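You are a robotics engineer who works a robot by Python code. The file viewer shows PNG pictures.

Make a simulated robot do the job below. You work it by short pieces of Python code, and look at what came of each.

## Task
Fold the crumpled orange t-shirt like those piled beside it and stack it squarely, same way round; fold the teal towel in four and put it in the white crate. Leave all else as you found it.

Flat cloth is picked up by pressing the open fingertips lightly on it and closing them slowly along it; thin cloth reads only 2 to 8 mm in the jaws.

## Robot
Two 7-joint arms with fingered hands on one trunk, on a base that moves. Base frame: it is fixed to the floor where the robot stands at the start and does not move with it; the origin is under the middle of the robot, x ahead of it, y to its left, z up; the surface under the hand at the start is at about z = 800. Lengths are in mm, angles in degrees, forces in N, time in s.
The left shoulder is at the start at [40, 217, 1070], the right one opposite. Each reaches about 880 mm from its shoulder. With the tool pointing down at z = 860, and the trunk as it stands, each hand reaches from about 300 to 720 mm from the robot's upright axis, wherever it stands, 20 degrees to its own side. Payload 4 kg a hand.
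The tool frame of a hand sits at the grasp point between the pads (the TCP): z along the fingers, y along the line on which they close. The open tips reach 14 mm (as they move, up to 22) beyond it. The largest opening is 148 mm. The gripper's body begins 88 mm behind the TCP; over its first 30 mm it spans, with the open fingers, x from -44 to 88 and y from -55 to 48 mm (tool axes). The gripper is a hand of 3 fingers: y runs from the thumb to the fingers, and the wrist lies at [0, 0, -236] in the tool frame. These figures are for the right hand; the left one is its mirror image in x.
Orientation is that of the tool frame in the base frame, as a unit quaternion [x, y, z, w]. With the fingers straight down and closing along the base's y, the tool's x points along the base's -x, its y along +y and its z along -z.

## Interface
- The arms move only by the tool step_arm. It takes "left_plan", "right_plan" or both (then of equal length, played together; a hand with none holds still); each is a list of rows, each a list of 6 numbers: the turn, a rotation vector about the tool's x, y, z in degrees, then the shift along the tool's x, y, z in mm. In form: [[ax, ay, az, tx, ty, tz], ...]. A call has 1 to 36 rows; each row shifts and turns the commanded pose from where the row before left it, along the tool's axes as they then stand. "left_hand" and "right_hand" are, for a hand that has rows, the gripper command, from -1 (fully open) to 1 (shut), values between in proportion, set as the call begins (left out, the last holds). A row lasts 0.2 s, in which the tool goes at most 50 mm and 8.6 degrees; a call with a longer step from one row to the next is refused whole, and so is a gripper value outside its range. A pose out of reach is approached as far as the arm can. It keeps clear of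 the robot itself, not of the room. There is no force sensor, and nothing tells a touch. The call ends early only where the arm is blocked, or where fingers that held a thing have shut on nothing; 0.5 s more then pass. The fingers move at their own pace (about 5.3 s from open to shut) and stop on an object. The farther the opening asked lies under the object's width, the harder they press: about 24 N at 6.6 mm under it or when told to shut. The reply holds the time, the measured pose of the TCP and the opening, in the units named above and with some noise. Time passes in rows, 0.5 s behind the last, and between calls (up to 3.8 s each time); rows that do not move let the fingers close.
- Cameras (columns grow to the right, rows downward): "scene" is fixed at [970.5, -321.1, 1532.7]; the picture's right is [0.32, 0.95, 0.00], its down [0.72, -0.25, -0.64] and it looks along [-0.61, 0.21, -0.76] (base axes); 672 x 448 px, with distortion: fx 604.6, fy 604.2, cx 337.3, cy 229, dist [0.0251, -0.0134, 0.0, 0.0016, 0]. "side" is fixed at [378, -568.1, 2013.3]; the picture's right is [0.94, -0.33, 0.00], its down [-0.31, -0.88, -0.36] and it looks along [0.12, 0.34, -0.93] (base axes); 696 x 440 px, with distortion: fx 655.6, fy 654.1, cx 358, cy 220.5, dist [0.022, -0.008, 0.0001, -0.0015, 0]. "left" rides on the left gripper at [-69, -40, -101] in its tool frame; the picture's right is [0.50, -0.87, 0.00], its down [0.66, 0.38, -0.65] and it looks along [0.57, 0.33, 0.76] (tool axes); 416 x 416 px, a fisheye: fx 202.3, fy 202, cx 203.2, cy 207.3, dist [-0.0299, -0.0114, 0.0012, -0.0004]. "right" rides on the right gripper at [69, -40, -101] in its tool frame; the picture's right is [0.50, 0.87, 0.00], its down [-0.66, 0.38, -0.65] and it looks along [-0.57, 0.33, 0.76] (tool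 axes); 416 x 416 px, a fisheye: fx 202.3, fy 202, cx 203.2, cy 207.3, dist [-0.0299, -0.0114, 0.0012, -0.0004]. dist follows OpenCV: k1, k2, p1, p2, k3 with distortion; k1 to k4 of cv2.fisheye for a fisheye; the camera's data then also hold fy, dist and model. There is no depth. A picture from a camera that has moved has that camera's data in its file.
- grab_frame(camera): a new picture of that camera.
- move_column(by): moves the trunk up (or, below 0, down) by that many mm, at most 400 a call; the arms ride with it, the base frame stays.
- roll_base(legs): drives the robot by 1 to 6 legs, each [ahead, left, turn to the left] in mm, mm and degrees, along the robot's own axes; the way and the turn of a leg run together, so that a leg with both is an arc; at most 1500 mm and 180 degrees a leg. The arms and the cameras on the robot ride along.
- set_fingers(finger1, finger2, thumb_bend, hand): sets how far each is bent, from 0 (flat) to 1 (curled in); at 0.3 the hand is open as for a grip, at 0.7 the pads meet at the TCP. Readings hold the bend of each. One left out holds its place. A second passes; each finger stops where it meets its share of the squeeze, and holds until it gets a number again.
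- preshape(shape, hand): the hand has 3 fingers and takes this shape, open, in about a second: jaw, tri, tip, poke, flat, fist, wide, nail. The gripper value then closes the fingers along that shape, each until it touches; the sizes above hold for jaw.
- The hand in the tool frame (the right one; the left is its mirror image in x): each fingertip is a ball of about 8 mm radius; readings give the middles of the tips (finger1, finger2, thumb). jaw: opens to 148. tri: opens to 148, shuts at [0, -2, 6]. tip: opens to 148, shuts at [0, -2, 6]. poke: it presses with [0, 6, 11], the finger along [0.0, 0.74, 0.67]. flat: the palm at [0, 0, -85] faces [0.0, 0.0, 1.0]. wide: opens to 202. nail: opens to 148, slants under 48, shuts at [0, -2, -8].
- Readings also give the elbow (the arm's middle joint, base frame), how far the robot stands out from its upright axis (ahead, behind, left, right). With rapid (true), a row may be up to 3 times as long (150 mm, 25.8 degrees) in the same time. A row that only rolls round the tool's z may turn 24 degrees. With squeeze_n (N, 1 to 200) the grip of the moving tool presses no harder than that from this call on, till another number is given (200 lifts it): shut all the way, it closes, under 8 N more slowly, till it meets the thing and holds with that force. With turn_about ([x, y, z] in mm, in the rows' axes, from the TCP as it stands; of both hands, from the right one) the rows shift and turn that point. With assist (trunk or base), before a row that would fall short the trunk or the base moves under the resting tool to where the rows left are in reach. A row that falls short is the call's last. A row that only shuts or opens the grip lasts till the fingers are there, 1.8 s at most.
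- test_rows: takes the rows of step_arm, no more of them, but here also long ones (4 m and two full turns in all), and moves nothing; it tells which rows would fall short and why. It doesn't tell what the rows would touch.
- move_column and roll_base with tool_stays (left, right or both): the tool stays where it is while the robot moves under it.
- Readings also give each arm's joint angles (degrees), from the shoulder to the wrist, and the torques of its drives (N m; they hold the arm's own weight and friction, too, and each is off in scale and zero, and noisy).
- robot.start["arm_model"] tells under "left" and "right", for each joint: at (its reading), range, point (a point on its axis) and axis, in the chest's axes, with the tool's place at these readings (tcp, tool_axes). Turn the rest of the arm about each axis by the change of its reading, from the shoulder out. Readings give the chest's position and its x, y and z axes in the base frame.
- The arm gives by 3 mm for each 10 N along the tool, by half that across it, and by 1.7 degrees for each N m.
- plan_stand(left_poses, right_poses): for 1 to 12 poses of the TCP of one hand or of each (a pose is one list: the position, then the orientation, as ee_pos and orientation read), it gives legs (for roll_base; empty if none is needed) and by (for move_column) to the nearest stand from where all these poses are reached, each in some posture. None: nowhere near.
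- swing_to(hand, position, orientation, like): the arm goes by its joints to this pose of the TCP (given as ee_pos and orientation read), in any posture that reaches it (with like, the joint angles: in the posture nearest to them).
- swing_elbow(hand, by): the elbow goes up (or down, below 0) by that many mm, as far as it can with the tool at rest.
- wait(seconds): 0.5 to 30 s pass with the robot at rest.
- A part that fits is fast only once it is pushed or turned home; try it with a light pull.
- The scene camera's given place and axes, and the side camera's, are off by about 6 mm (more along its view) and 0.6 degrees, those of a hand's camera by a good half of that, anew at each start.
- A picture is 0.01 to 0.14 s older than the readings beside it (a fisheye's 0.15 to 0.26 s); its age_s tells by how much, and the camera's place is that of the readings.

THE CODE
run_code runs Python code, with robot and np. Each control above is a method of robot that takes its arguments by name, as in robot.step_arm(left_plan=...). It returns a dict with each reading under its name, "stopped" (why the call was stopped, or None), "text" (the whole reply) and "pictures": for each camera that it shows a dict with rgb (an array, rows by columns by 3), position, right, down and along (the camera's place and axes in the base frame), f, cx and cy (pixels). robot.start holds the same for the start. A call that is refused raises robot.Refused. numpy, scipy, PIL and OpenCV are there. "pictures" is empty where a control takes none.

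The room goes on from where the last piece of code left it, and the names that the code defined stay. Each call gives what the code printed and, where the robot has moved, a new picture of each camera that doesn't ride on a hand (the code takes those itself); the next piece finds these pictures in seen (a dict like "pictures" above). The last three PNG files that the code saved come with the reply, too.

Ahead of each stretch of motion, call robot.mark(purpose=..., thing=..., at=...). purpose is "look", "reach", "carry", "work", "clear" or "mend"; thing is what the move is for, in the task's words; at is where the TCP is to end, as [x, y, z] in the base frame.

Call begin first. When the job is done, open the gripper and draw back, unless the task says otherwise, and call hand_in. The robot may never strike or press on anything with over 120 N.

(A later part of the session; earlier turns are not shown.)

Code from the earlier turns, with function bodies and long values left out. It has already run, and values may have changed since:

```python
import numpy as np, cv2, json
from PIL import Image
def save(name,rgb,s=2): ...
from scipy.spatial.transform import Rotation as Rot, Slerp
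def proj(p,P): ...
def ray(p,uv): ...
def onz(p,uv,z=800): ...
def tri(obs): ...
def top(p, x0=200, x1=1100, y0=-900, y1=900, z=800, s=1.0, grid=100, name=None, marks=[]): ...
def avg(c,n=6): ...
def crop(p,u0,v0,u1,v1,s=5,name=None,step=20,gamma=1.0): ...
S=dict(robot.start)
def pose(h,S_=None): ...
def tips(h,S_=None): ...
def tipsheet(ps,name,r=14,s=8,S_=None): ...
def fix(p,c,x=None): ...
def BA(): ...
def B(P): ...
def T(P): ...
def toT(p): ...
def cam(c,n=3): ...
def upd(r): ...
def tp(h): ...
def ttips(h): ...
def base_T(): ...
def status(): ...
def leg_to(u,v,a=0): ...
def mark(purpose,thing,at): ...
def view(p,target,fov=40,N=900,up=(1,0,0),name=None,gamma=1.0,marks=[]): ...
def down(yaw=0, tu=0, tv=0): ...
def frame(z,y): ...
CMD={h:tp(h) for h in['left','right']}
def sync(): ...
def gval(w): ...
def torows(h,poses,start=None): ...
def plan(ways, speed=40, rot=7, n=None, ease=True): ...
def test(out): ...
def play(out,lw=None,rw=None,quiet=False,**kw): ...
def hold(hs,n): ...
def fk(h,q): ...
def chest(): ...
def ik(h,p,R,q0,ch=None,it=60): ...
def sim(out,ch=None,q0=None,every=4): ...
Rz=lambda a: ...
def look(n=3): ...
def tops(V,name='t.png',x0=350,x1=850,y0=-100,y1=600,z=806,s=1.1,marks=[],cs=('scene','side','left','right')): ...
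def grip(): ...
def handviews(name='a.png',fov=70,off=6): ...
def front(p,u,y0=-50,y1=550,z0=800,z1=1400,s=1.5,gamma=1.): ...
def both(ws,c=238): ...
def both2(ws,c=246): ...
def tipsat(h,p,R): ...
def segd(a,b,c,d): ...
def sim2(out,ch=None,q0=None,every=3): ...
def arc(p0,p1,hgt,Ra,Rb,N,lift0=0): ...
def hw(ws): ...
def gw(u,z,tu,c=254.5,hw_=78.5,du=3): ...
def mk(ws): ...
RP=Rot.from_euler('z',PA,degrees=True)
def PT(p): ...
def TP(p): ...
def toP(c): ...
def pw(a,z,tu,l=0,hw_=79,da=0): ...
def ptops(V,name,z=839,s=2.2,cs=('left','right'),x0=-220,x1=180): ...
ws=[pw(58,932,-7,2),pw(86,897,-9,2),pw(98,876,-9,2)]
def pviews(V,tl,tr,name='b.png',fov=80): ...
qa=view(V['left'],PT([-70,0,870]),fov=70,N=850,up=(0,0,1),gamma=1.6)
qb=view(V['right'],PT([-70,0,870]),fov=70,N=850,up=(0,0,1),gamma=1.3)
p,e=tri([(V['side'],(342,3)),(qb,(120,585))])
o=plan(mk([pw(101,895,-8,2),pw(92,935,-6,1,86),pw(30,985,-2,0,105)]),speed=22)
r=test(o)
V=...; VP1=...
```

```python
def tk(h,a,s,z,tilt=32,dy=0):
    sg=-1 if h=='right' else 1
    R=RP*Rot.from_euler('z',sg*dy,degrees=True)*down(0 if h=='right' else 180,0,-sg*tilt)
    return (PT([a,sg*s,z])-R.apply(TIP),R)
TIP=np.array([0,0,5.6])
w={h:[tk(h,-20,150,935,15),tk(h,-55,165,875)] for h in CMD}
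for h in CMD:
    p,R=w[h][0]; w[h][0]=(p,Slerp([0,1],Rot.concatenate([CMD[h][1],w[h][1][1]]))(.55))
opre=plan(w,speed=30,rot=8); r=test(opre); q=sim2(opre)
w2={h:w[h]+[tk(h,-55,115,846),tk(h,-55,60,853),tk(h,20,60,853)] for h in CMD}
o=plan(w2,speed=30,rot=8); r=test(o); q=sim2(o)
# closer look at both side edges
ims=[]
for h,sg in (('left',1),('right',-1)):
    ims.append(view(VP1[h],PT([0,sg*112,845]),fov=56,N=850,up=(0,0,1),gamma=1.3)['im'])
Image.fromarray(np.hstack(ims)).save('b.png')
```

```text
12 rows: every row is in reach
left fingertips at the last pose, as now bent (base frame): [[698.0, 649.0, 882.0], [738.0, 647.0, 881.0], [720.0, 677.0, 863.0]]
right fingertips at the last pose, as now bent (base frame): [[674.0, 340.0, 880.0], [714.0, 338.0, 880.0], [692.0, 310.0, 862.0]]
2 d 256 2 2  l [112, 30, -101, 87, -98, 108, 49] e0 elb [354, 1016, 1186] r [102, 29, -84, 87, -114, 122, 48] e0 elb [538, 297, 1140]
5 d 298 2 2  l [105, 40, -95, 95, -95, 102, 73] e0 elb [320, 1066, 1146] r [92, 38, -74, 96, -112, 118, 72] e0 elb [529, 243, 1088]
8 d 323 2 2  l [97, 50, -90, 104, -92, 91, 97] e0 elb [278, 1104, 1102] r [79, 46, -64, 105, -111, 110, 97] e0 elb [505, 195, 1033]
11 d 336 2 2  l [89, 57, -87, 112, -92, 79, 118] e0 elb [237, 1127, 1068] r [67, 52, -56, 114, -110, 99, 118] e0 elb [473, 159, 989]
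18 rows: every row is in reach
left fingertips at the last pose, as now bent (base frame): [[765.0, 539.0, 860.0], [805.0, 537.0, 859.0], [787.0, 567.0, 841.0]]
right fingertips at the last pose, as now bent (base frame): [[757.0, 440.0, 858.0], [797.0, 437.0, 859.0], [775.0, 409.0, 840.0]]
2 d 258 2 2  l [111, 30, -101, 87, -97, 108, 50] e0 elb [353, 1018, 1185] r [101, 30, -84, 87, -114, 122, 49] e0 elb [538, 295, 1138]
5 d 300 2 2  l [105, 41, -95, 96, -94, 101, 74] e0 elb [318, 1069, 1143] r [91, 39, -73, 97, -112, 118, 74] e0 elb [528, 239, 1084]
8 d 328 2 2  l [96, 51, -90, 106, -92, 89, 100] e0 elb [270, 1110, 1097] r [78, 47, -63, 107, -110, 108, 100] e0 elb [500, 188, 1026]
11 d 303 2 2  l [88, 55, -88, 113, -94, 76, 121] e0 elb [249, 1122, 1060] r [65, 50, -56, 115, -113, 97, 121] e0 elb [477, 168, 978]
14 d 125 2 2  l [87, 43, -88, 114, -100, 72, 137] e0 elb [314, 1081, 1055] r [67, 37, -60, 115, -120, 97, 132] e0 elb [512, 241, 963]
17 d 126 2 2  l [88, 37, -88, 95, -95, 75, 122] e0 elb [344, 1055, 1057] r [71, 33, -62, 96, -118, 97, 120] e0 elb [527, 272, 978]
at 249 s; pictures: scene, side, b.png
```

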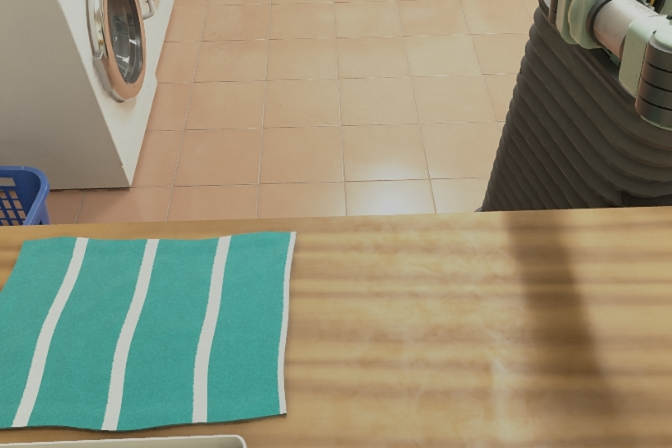

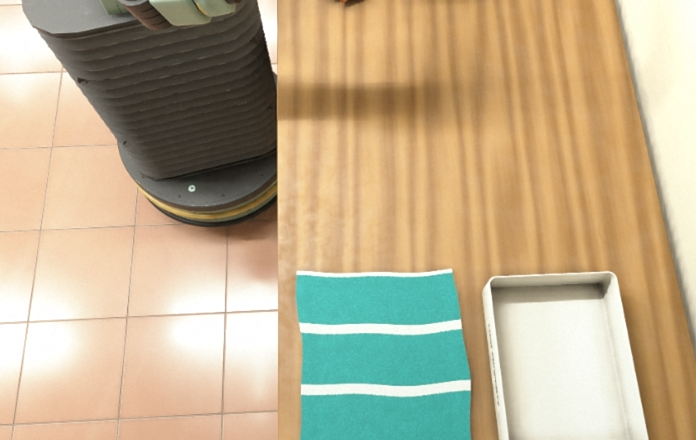

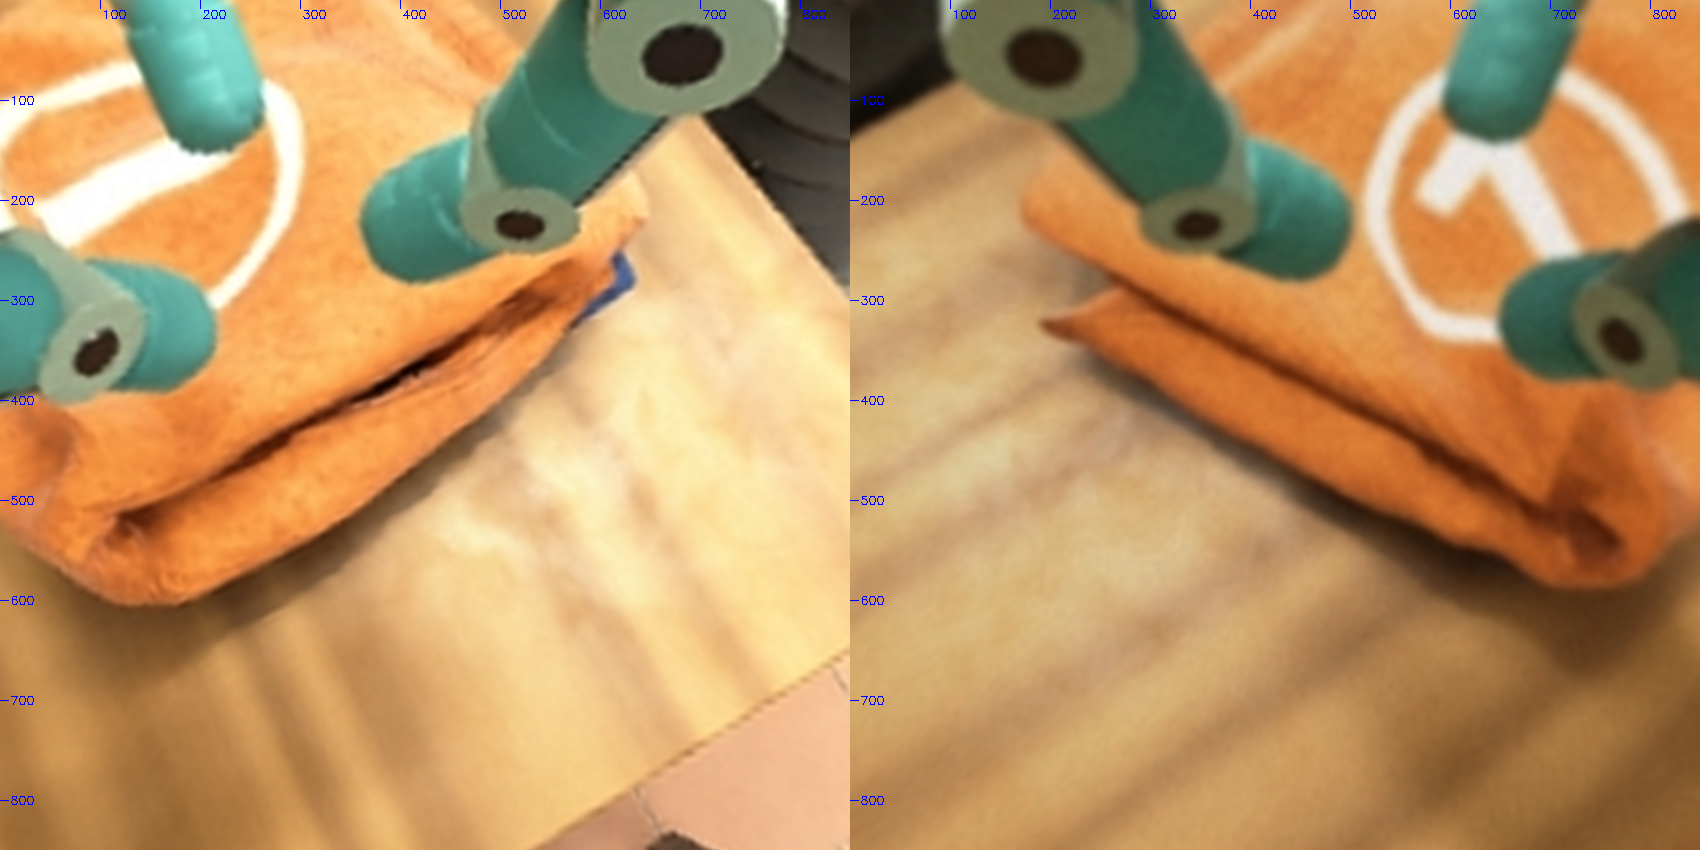

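```python
mark('reach','orange t-shirt',PT([-55,-150,870]))
for h in ('right','left'): upd(robot.preshape(shape='poke',hand=h))
grip()
play(opre); grip()
print([TP(ttips(h)).round(1) for h in CMD])
V=look(3); VP2=V
pviews(V,[-20,90,845],[-20,-90,845],fov=90)
print([TP(V[h]['position']).round() for h in CMD])
```

```text
left [[-15.3, 8.3, -29.1], [15.2, 9.3, -31.3], [0.2, 5.0, 5.4]] [0.78, 0.78, 0.92] 0.0
right [[15.5, 8.7, -32.5], [-16.2, 8.3, -32.5], [-0.2, 0.0, 5.3]] [0.78, 0.78, 0.9] 0.0
t 256.3 stopped None base [ 95.1 569.9  13.1] chest z 1069.2
left [492.1 843.7 880.1] z [ 0.11 -0.52 -0.85] y [ 0.19 -0.83  0.53] w 0.0 q [89, 58, -87, 113, -92, 79, 118] elb [ 234. 1128. 1069.]
right [566.3 515.8 879. ] z [-0.12  0.52 -0.85] y [-0.18  0.83  0.53] w 0.0 q [66, 52, -54, 114, -111, 100, 118] elb [472. 158. 986.]
left err [-0.3 -0.1  0.4] 0.3
right err [-0.  -0.2 -0.7] 0.3
left [[-15.3, 10.6, -32.6], [17.4, 9.6, -33.3], [-0.3, -0.2, 6.2]] [0.78, 0.78, 0.89] 0.0
right [[15.5, 8.7, -32.5], [-16.2, 8.3, -32.5], [-0.2, 0.0, 5.3]] [0.78, 0.78, 0.9] 0.0
[array([[-70.6, 176.4, 913.4],
       [-37.9, 177.6, 913.4],
       [-55.7, 164.8, 874.7]]), array([[ -70.5, -178.2,  911.2],
       [ -38.8, -178.5,  910.9],
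       [ -54.9, -165.4,  874.5]])]
[array([-120.,  254.,  945.]), array([-123., -255.,  945.])]
at 256 s; pictures: scene, side, b.png
```

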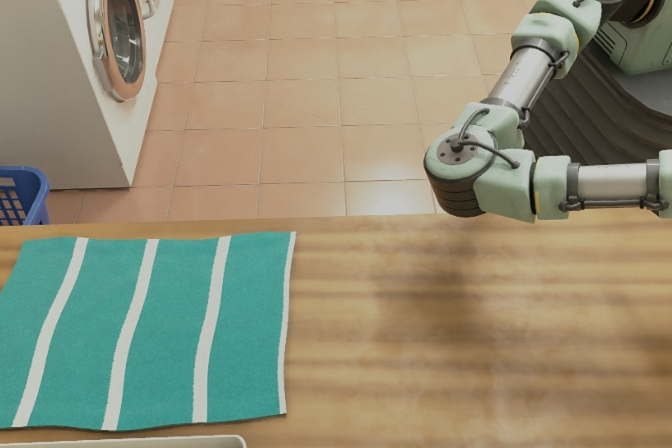

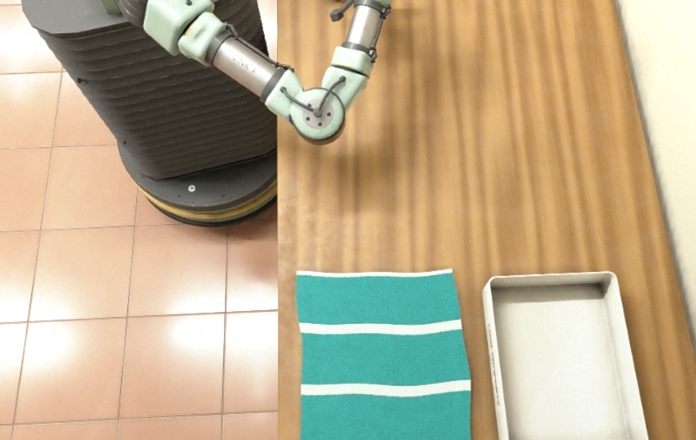

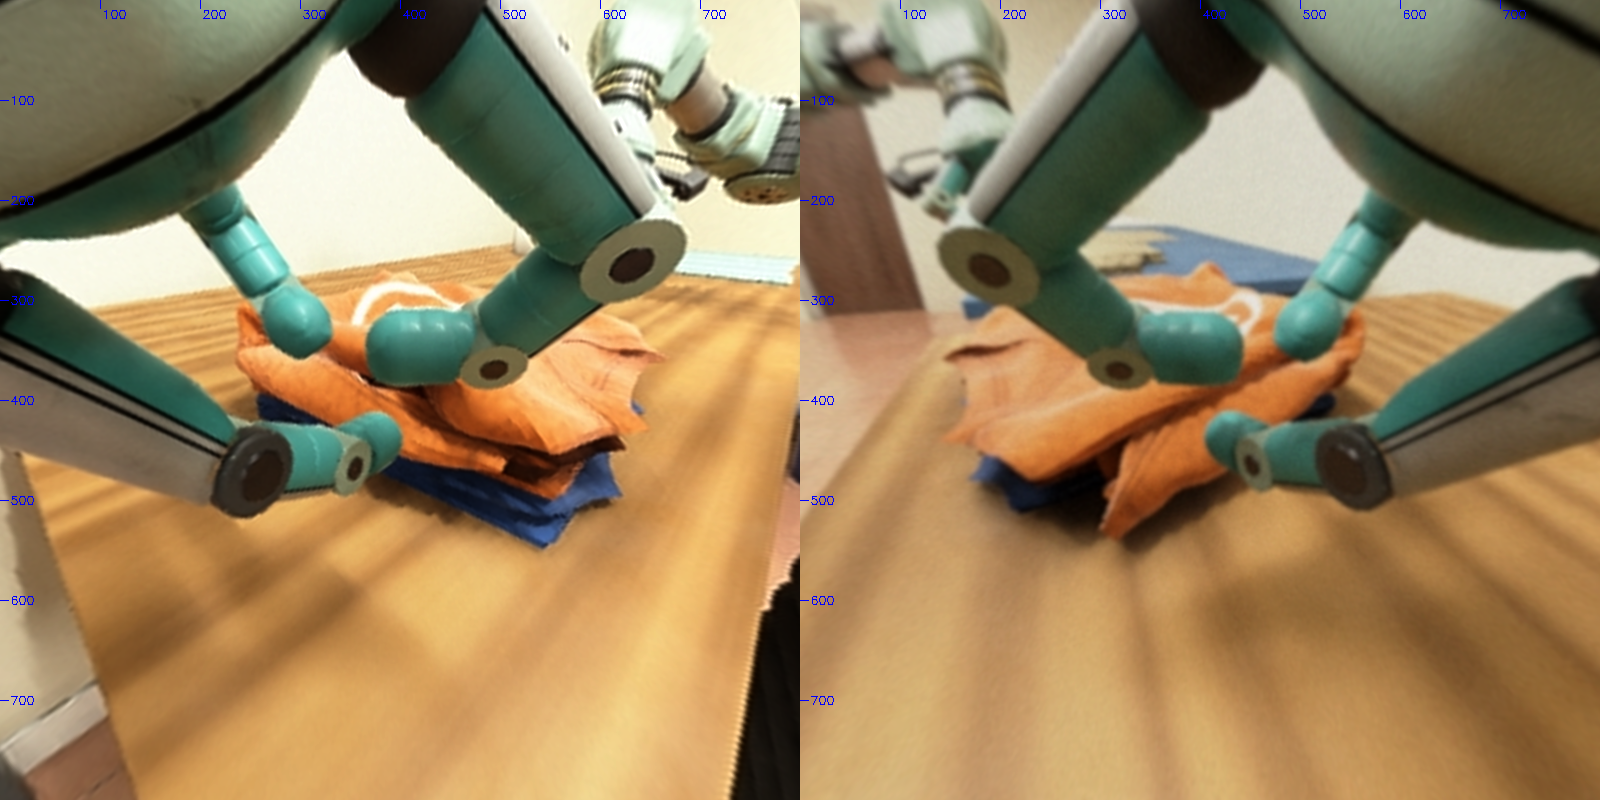

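```python
V=look(8); VP2=V
qL=view(V['left'],PT([-45,105,842]),fov=56,N=900,up=(0,0,1),gamma=1.15); qR=view(V['right'],PT([-45,-105,842]),fov=56,N=900,up=(0,0,1),gamma=1.0)
Image.fromarray(np.hstack([qL['im'],qR['im']])).save('b.png')
qL1=view(VP1['left'],PT([-20,105,842]),fov=56,N=900,up=(0,0,1),gamma=1.3); qR1=view(VP1['right'],PT([-20,-105,842]),fov=56,N=900,up=(0,0,1),gamma=1.1)
Image.fromarray(np.hstack([qL1['im'],qR1['im']])).save('a.png')
```

```text
at 256 s; pictures: b.png, a.png
```

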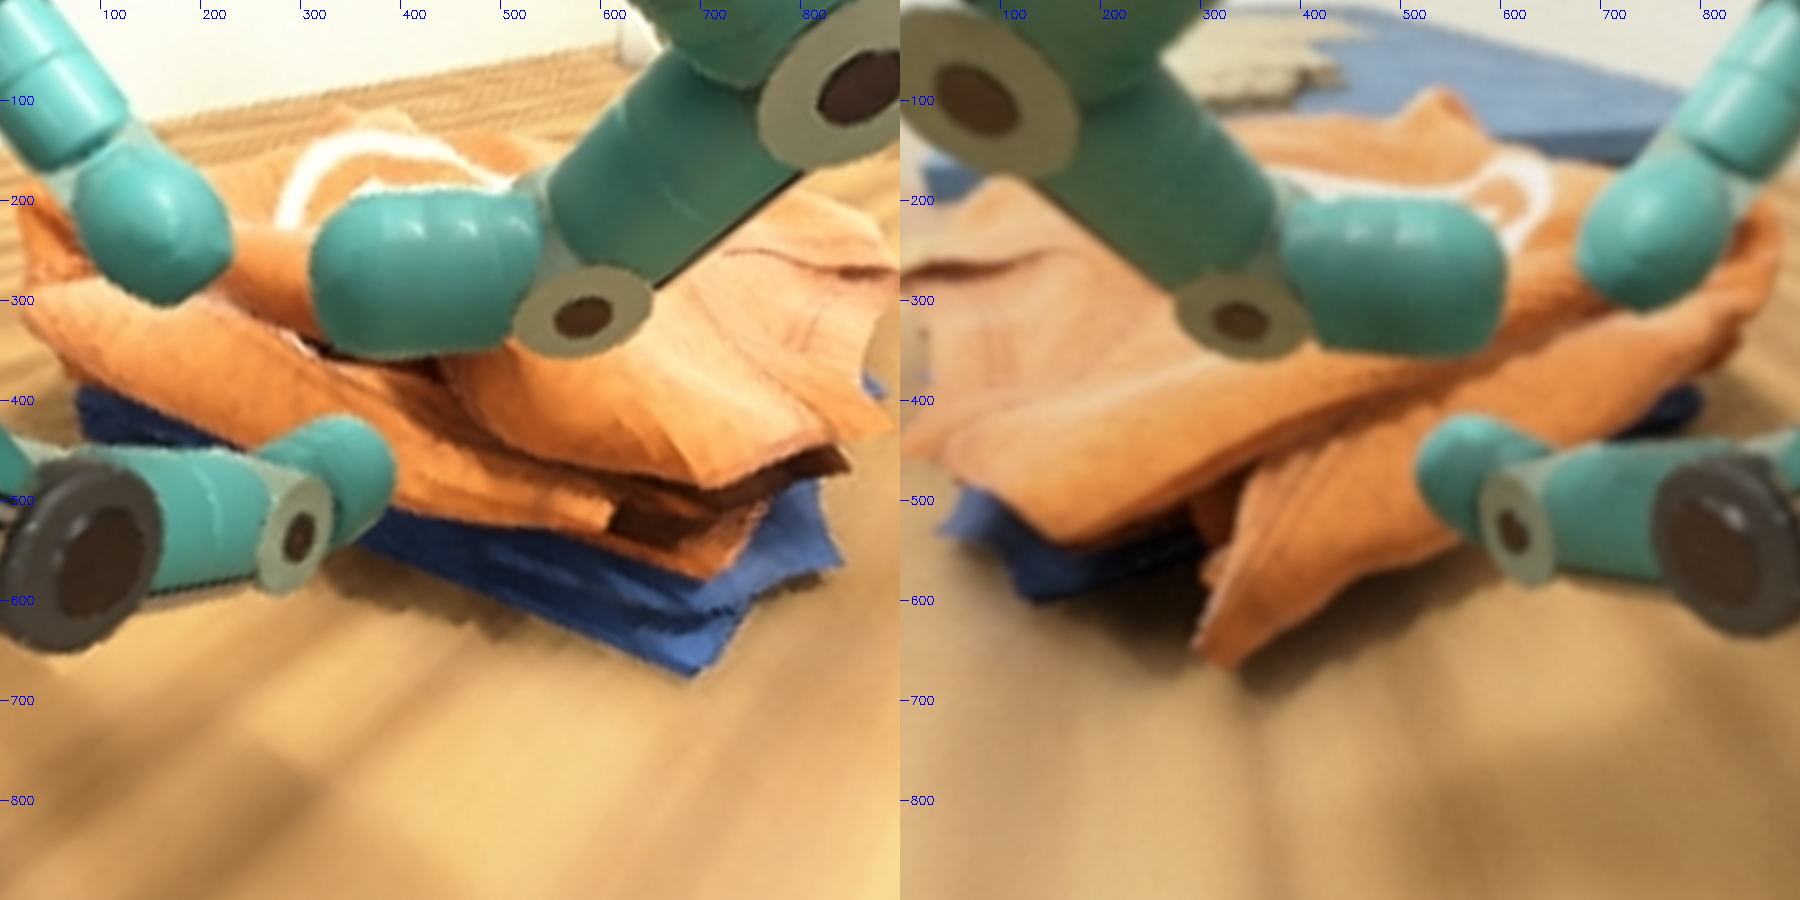

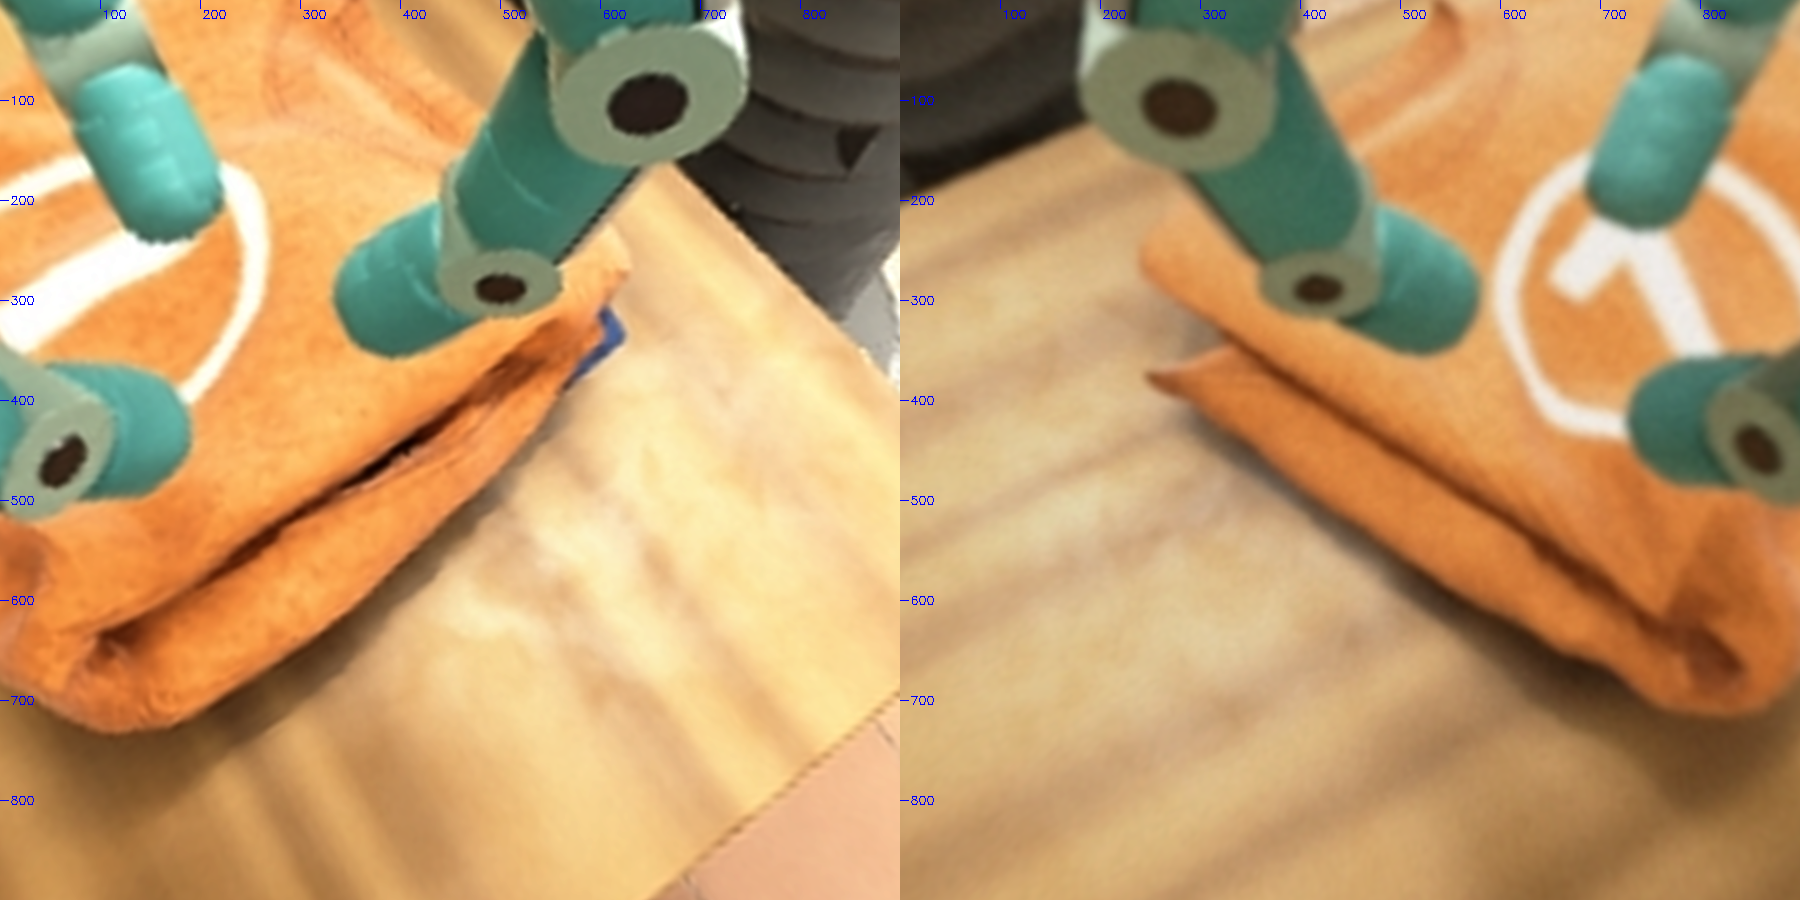

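```python
for n,a,b,pa,pb in [('R hem corner',qR,qR1,(318,660),(252,378)),('R chest corner',qR,qR1,(160,540),(243,258)),('R hem under chest',qR,qR1,(352,465),(335,345)),
   ('L navy',qL,qL1,(695,676),(626,337)),('L chest corner',qL,qL1,(708,485),(627,272)),('L hem corner',qL,qL1,(608,525),(572,372)),('L pile orange',qL,qL1,(708,575),(600,335)),('L slit',qL,qL1,(318,352),(390,462))]:
    p,e=tri([(a,pa),(b,pb)]); print(n,TP(p).round(1),np.round(e,1))
def curve_x(qa,A,qb,Bc):
    # closest points between rays of two silhouettes
    A=np.array(A,float);Bc=np.array(Bc,float)
    t=np.linspace(0,len(Bc)-1,150); BB=np.c_[np.interp(t,range(len(Bc)),Bc[:,0]),np.interp(t,range(len(Bc)),Bc[:,1])]
    for pa in A:
        res=[tri([(qa,pa),(qb,pb)]) for pb in BB]; p,e=min(res,key=lambda x:x[1][0]); print('  ',TP(p).round(1),np.round(e[0],1))
print('R bulge'); curve_x(qR,[(380,622),(450,577),(530,550),(700,442),(780,395)],qR1,[(252,380),(330,435),(420,495),(520,555),(620,615),(700,665),(760,708)])
print('R chest edge'); curve_x(qR,[(250,505),(350,450),(430,405),(520,370),(650,305)],qR1,[(243,262),(335,335),(430,395),(530,462),(630,535),(700,590),(750,630)])
print('L bulge'); curve_x(qL,[(550,527),(480,522),(400,507),(230,437),(150,400)],qL1,[(572,372),(545,420),(500,475),(420,545),(330,620),(230,680),(150,730)])
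print('L chest edge'); curve_x(qL,[(620,475),(530,450),(470,405),(300,325),(240,295)],qL1,[(627,272),(545,320),(480,375),(420,420),(330,480),(220,560),(120,620)])
```

```text
R hem corner [ -91.8 -132.4  822.9] [3. 3.]
R chest corner [-115.  -110.3  846.8] [4. 4.]
R hem under chest [ -70.8 -107.9  847.3] [0.4 0.4]
L navy [-109.5  112.4  806.8] [1.1 1.1]
L chest corner [-103.4  106.9  851.3] [0.3 0.3]
L hem corner [-79.3 108.  830. ] [6.4 6.4]
L pile orange [-101.9  104.   821.7] [5.9 5.9]
L slit [ -2.5  96.9 853.8] [1.5 1.5]
R bulge
   [ -73.2 -126.   817.7] 0.2
   [ -54.5 -123.5  821. ] 0.1
   [ -29. -117.  815.] 0.1
   [  37.  -103.   820.5] 0.1
   [ 77.5 -93.9 821.6] 0.0
R chest edge
   [ -92.7 -104.6  841.6] 0.0
   [ -69.7 -105.1  849. ] 0.1
   [ -49.2 -103.2  854.1] 0.0
   [-22.4 -98.6 854.8] 0.1
   [ 17.4 -96.4 863.6] 0.2
L bulge
   [-72.3 112.4 833.4] 0.8
   [-58.1 116.3 833.2] 0.0
   [-39.  118.8 832.6] 0.2
   [  8.6 118.7 838.4] 0.0
   [ 35.4 116.9 841.4] 0.2
L chest edge
   [-83.5  98.  842.5] 0.2
   [-60.7  94.4 840.5] 0.0
   [-46.5  97.3 850.5] 0.2
   [  3.   93.8 859.6] 0.0
   [ 23.3  91.7 863.2] 0.2
at 256 s; pictures: none, as the robot has not moved
```

```python
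def tks(R_,L_): return {'right':[tk('right',*x) for x in R_],'left':[tk('left',*x) for x in L_]}
def tipP():
    for h in CMD: print(h,'tip',TP(ttips(h)[2]).round(1),'cmd',TP(CMD[h][0]+CMD[h][1].apply(TIP)).round(1),S[h+'_fingertips'][2])
mark('work','orange t-shirt',PT([-52,-65,852]))
o=plan(tks([(-53,134,856),(-52,114,845),(-52,98,844)],[(-28,134,862),(-20,113,849),(-20,98,847)]),speed=14)
r=test(o)
if 'every row is in reach' in r['text']:
    play(o); tipP()
    V=look(4)
    pviews(V,[-30,100,845],[-50,-100,845],fov=75)
```

```text
8 rows: every row is in reach
left fingertips at the last pose, as now bent (base frame): [[733.0, 601.0, 885.0], [766.0, 599.0, 885.0], [748.0, 589.0, 847.0]]
right fingertips at the last pose, as now bent (base frame): [[684.0, 385.0, 880.0], [716.0, 382.0, 880.0], [701.0, 396.0, 843.0]]
t 258.5 stopped None base [ 95.  569.8  13.1] chest z 1069.3
left [540.6 791.6 856. ] z [ 0.12 -0.51 -0.85] y [ 0.19 -0.83  0.53] w 0.0 q [87, 46, -87, 106, -96, 75, 124] elb [ 297. 1092. 1055.]
right [555.5 575.7 852.1] z [-0.12  0.51 -0.85] y [-0.18  0.83  0.52] w 0.0 q [65, 43, -58, 115, -118, 98, 127] elb [495. 205. 964.]
right err [ 1.  -6.4  3.4] 0.6
left err [-0.6  5.5  4.3] 0.4
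left tip [-19.2 105.4 846.7] cmd [-20.  98. 847.] [0.2, -4.0, 8.5]
right tip [ -52.3 -107.4  842. ] cmd [-52. -98. 844.] [-0.2, -5.3, 8.6]
at 258 s; pictures: scene, side, b.png
```

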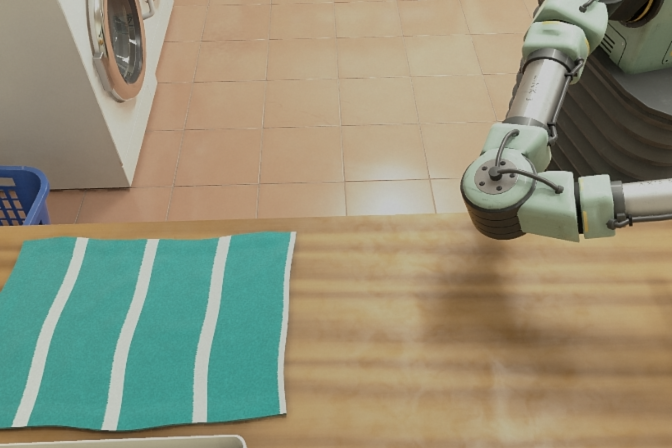

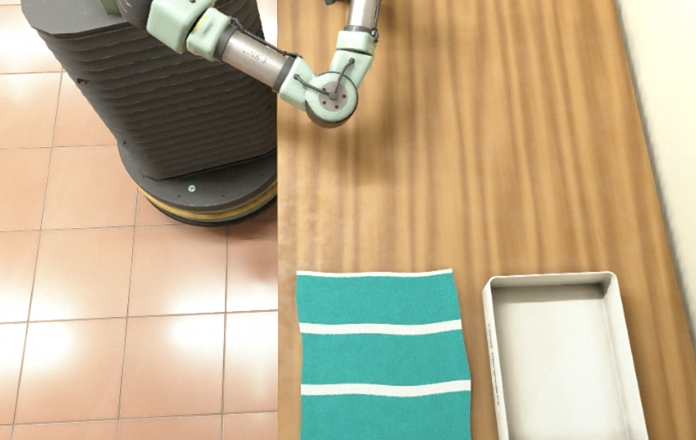

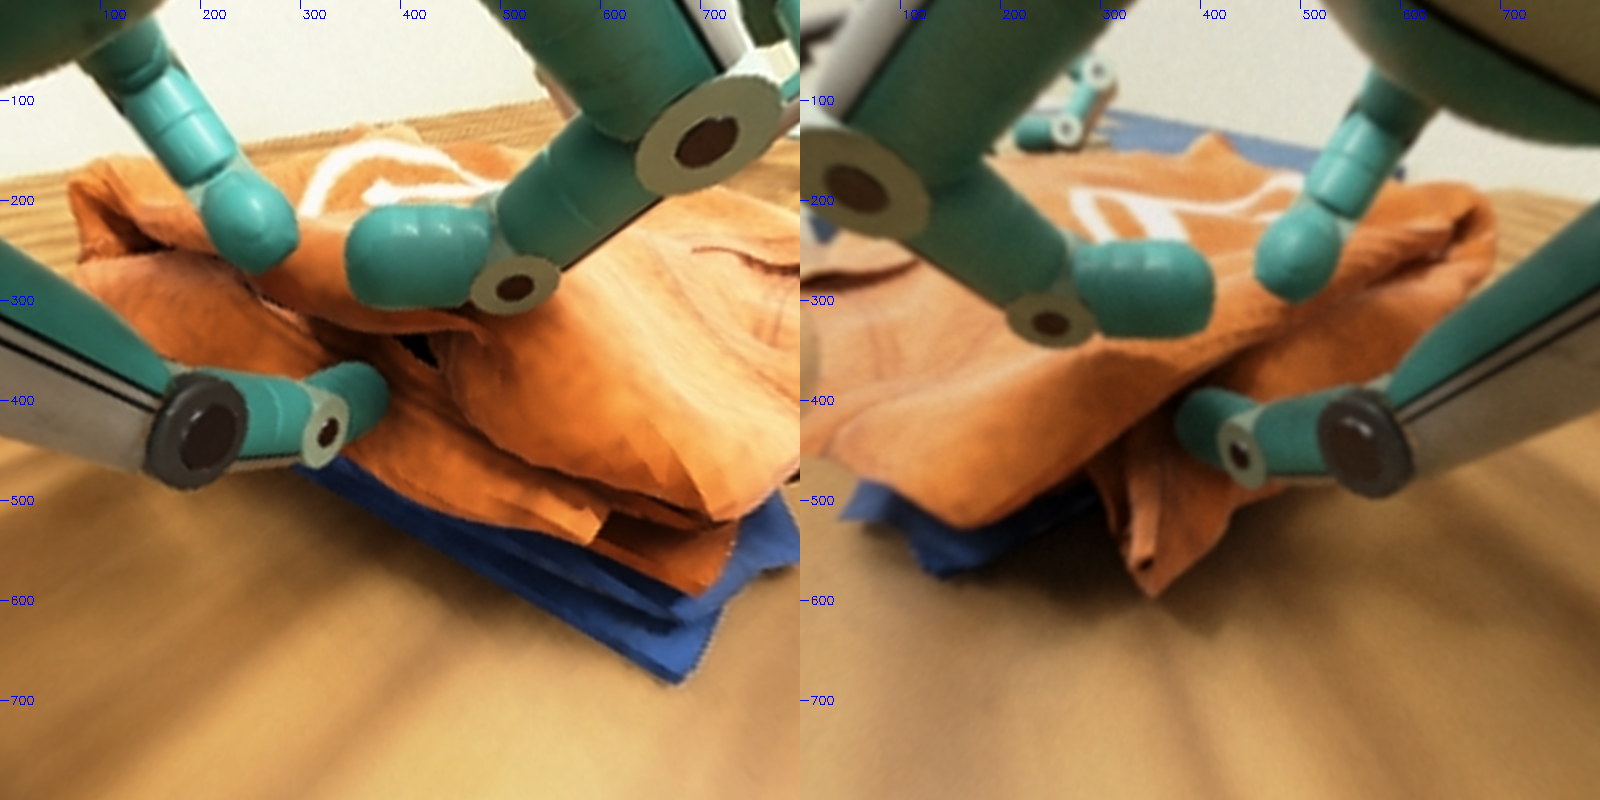

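```python
o=plan(tks([(-52,103,849),(-52,97,853.5),(-52,84,854.5)],[(-20,101,851),(-20,96,854),(-20,85,854.5)]),speed=8)
play(o); tipP()
V=look(4)
pviews(V,[-30,100,845],[-50,-100,845],fov=80)
```

```text
t 259.9 stopped None base [ 95.1 569.9  13.1] chest z 1069.2
left [544.  773.1 859.6] z [ 0.11 -0.52 -0.85] y [ 0.18 -0.83  0.53] w 0.0 q [87, 44, -87, 107, -97, 75, 127] elb [ 308. 1084. 1056.]
right [551.7 594.6 858.9] z [-0.12  0.52 -0.85] y [-0.18  0.83  0.53] w 0.0 q [66, 41, -58, 115, -119, 98, 129] elb [503. 220. 964.]
right err [ 0.3 -1.1 -0.3] 0.3
left err [-0.1 -0.3  0.4] 0.2
left tip [-20.3  84.6 854. ] cmd [-20.   85.  854.5] [-0.1, -0.3, 6.4]
right tip [-51.3 -85.2 853.9] cmd [-52.  -84.  854.5] [-0.7, -0.2, 5.8]
at 260 s; pictures: scene, side, b.png
```

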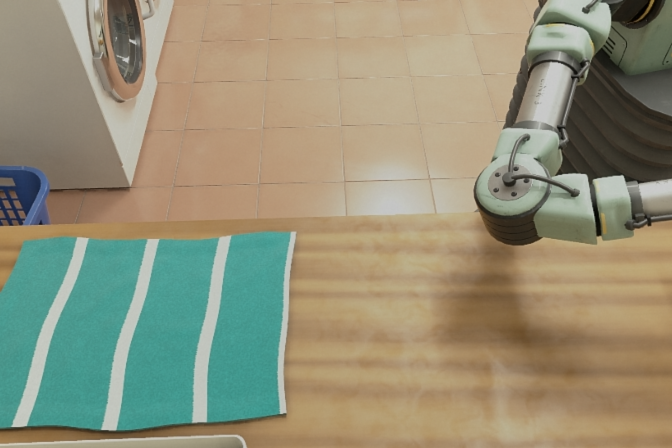

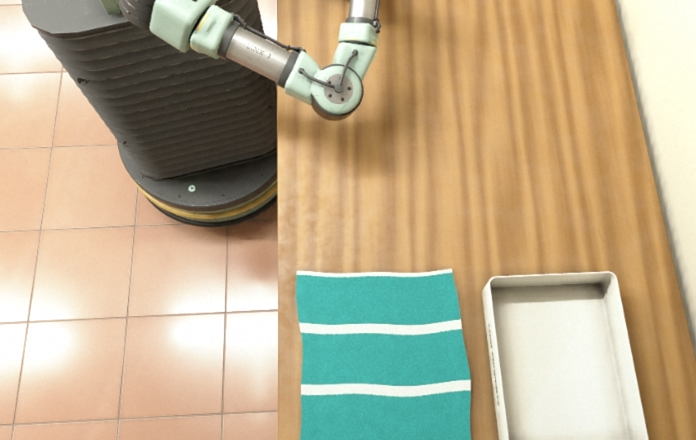

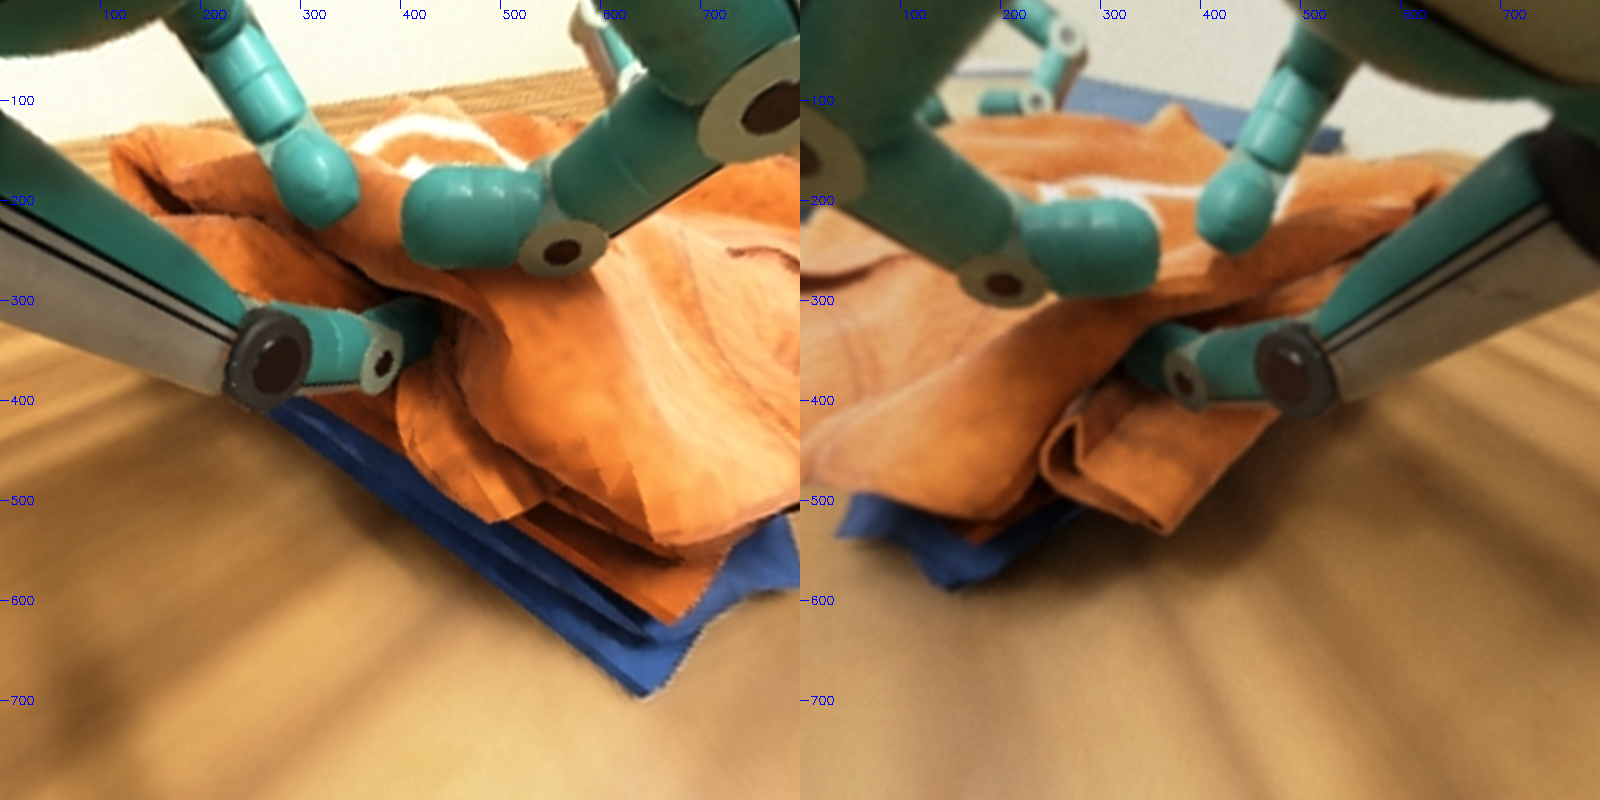

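```python
o=plan(tks([(-53,74,852.5),(-54,56,852.5)],[(-20,80,853),(-20,73,853)]),speed=9)
play(o); tipP()
V=look(4)
pviews(V,[-30,100,845],[-50,-100,845],fov=95)
```

```text
t 261.6 stopped None base [ 95.1 569.9  13.1] chest z 1069.2
left [546.9 761.4 858.2] z [ 0.11 -0.52 -0.85] y [ 0.18 -0.83  0.53] w 0.0 q [87, 43, -87, 107, -97, 74, 129] elb [ 316. 1078. 1054.]
right [543.1 621.4 857.2] z [-0.12  0.52 -0.85] y [-0.18  0.83  0.53] w 0.0 q [66, 37, -59, 115, -121, 98, 133] elb [511. 243. 960.]
right err [-0.2 -1.2 -0. ] 0.3
left err [ 0.1 -0.3  0.5] 0.2
left tip [-20.1  73.4 853.7] cmd [-20.  73. 853.] [-0.1, -0.5, 5.0]
right tip [-53.8 -57.2 852.2] cmd [-54.  -56.  852.5] [-0.7, -0.2, 5.8]
at 262 s; pictures: scene, side, b.png
```

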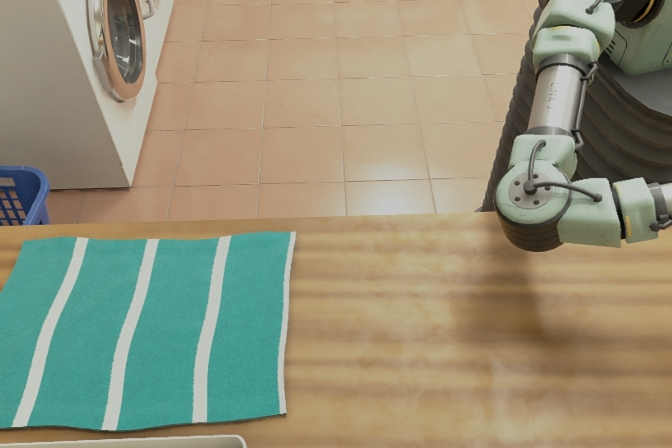

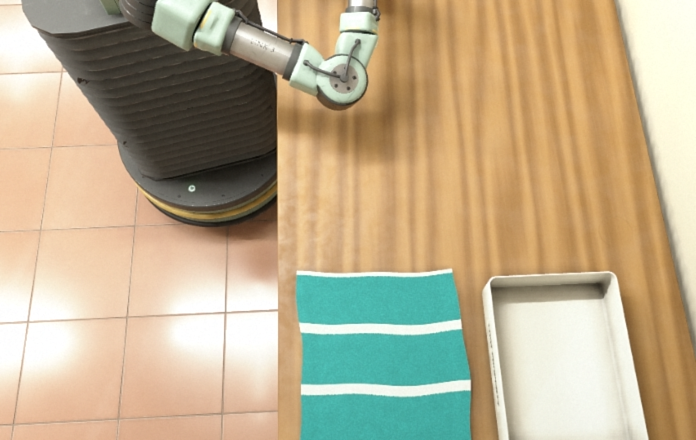

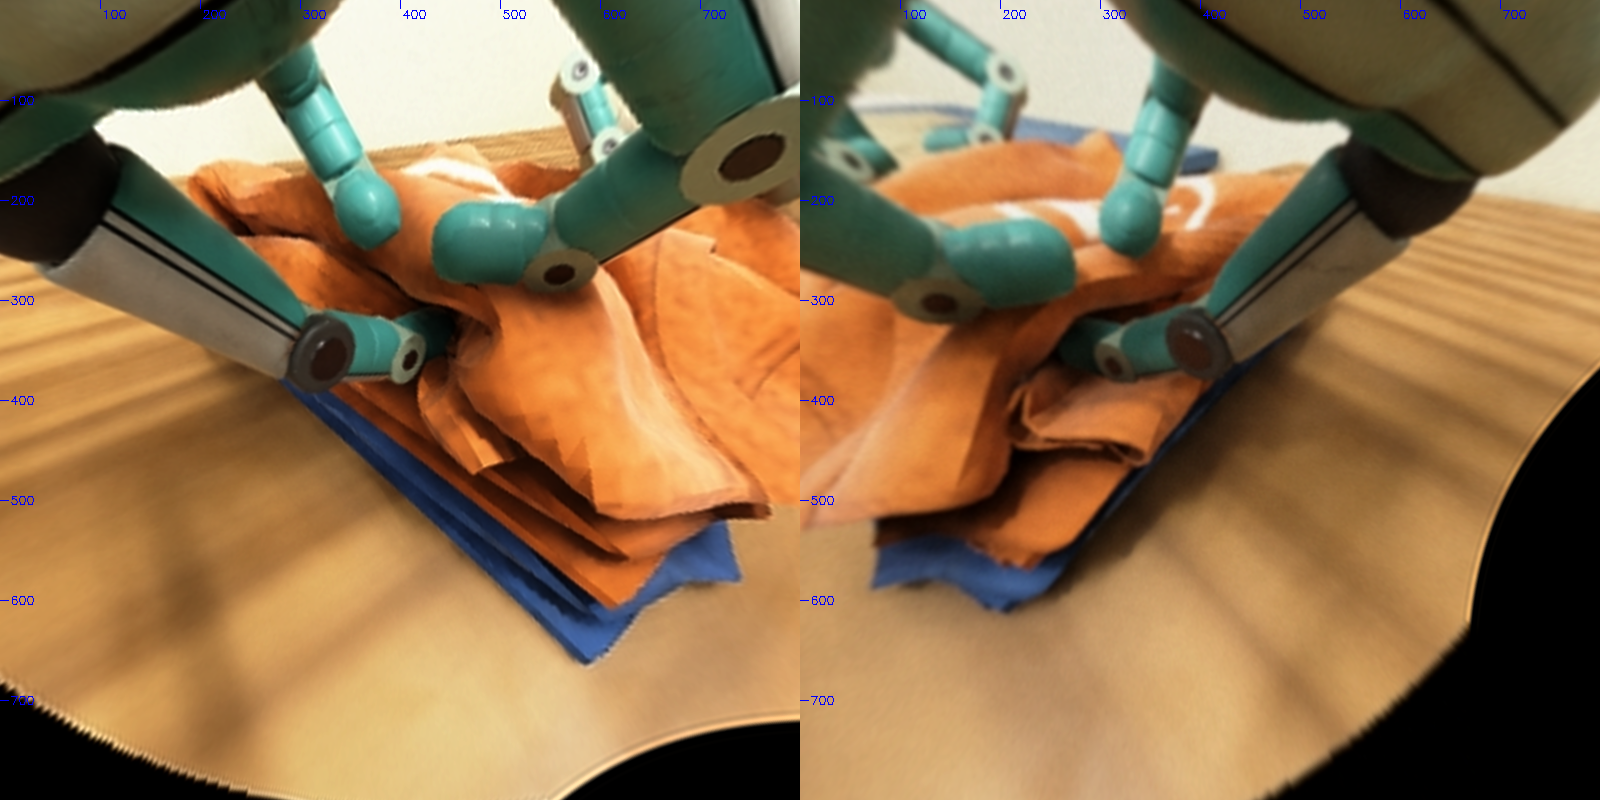

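```python
mark('clear','orange t-shirt',PT([-40,-160,900]))
o=plan(tks([(-54,60,863),(-54,85,868),(-54,122,869),(-48,160,895)],[(-20,76,862),(-20,92,866),(-22,122,868),(-30,160,895)]),speed=14)
play(o); tipP()
V=look(5); VP3=V
pviews(V,[-20,60,845],[-20,-60,845],fov=70)
ptops(V,'a.png',z=850)
```

```text
t 264.9 stopped None base [ 95.1 569.9  13.1] chest z 1068.7
left [517.8 844.1 900.1] z [ 0.11 -0.52 -0.85] y [ 0.19 -0.83  0.53] w 0.0 q [92, 54, -87, 107, -90, 82, 116] elb [ 253. 1118. 1080.]
right [572.1 522.  899. ] z [-0.12  0.52 -0.85] y [-0.18  0.83  0.53] w 0.0 q [69, 50, -54, 113, -110, 102, 118] elb [481. 166. 997.]
right err [ 0.1 -0.5 -0.7] 0.3
left err [-0.1 -0.3  0.4] 0.3
left tip [-30.7 159.3 894.9] cmd [-30. 160. 895.] [-0.5, 0.1, 6.2]
right tip [ -47.3 -160.5  894. ] cmd [ -48. -160.  895.] [-0.7, -0.2, 5.8]
at 265 s; pictures: scene, side, b.png, a.png
```

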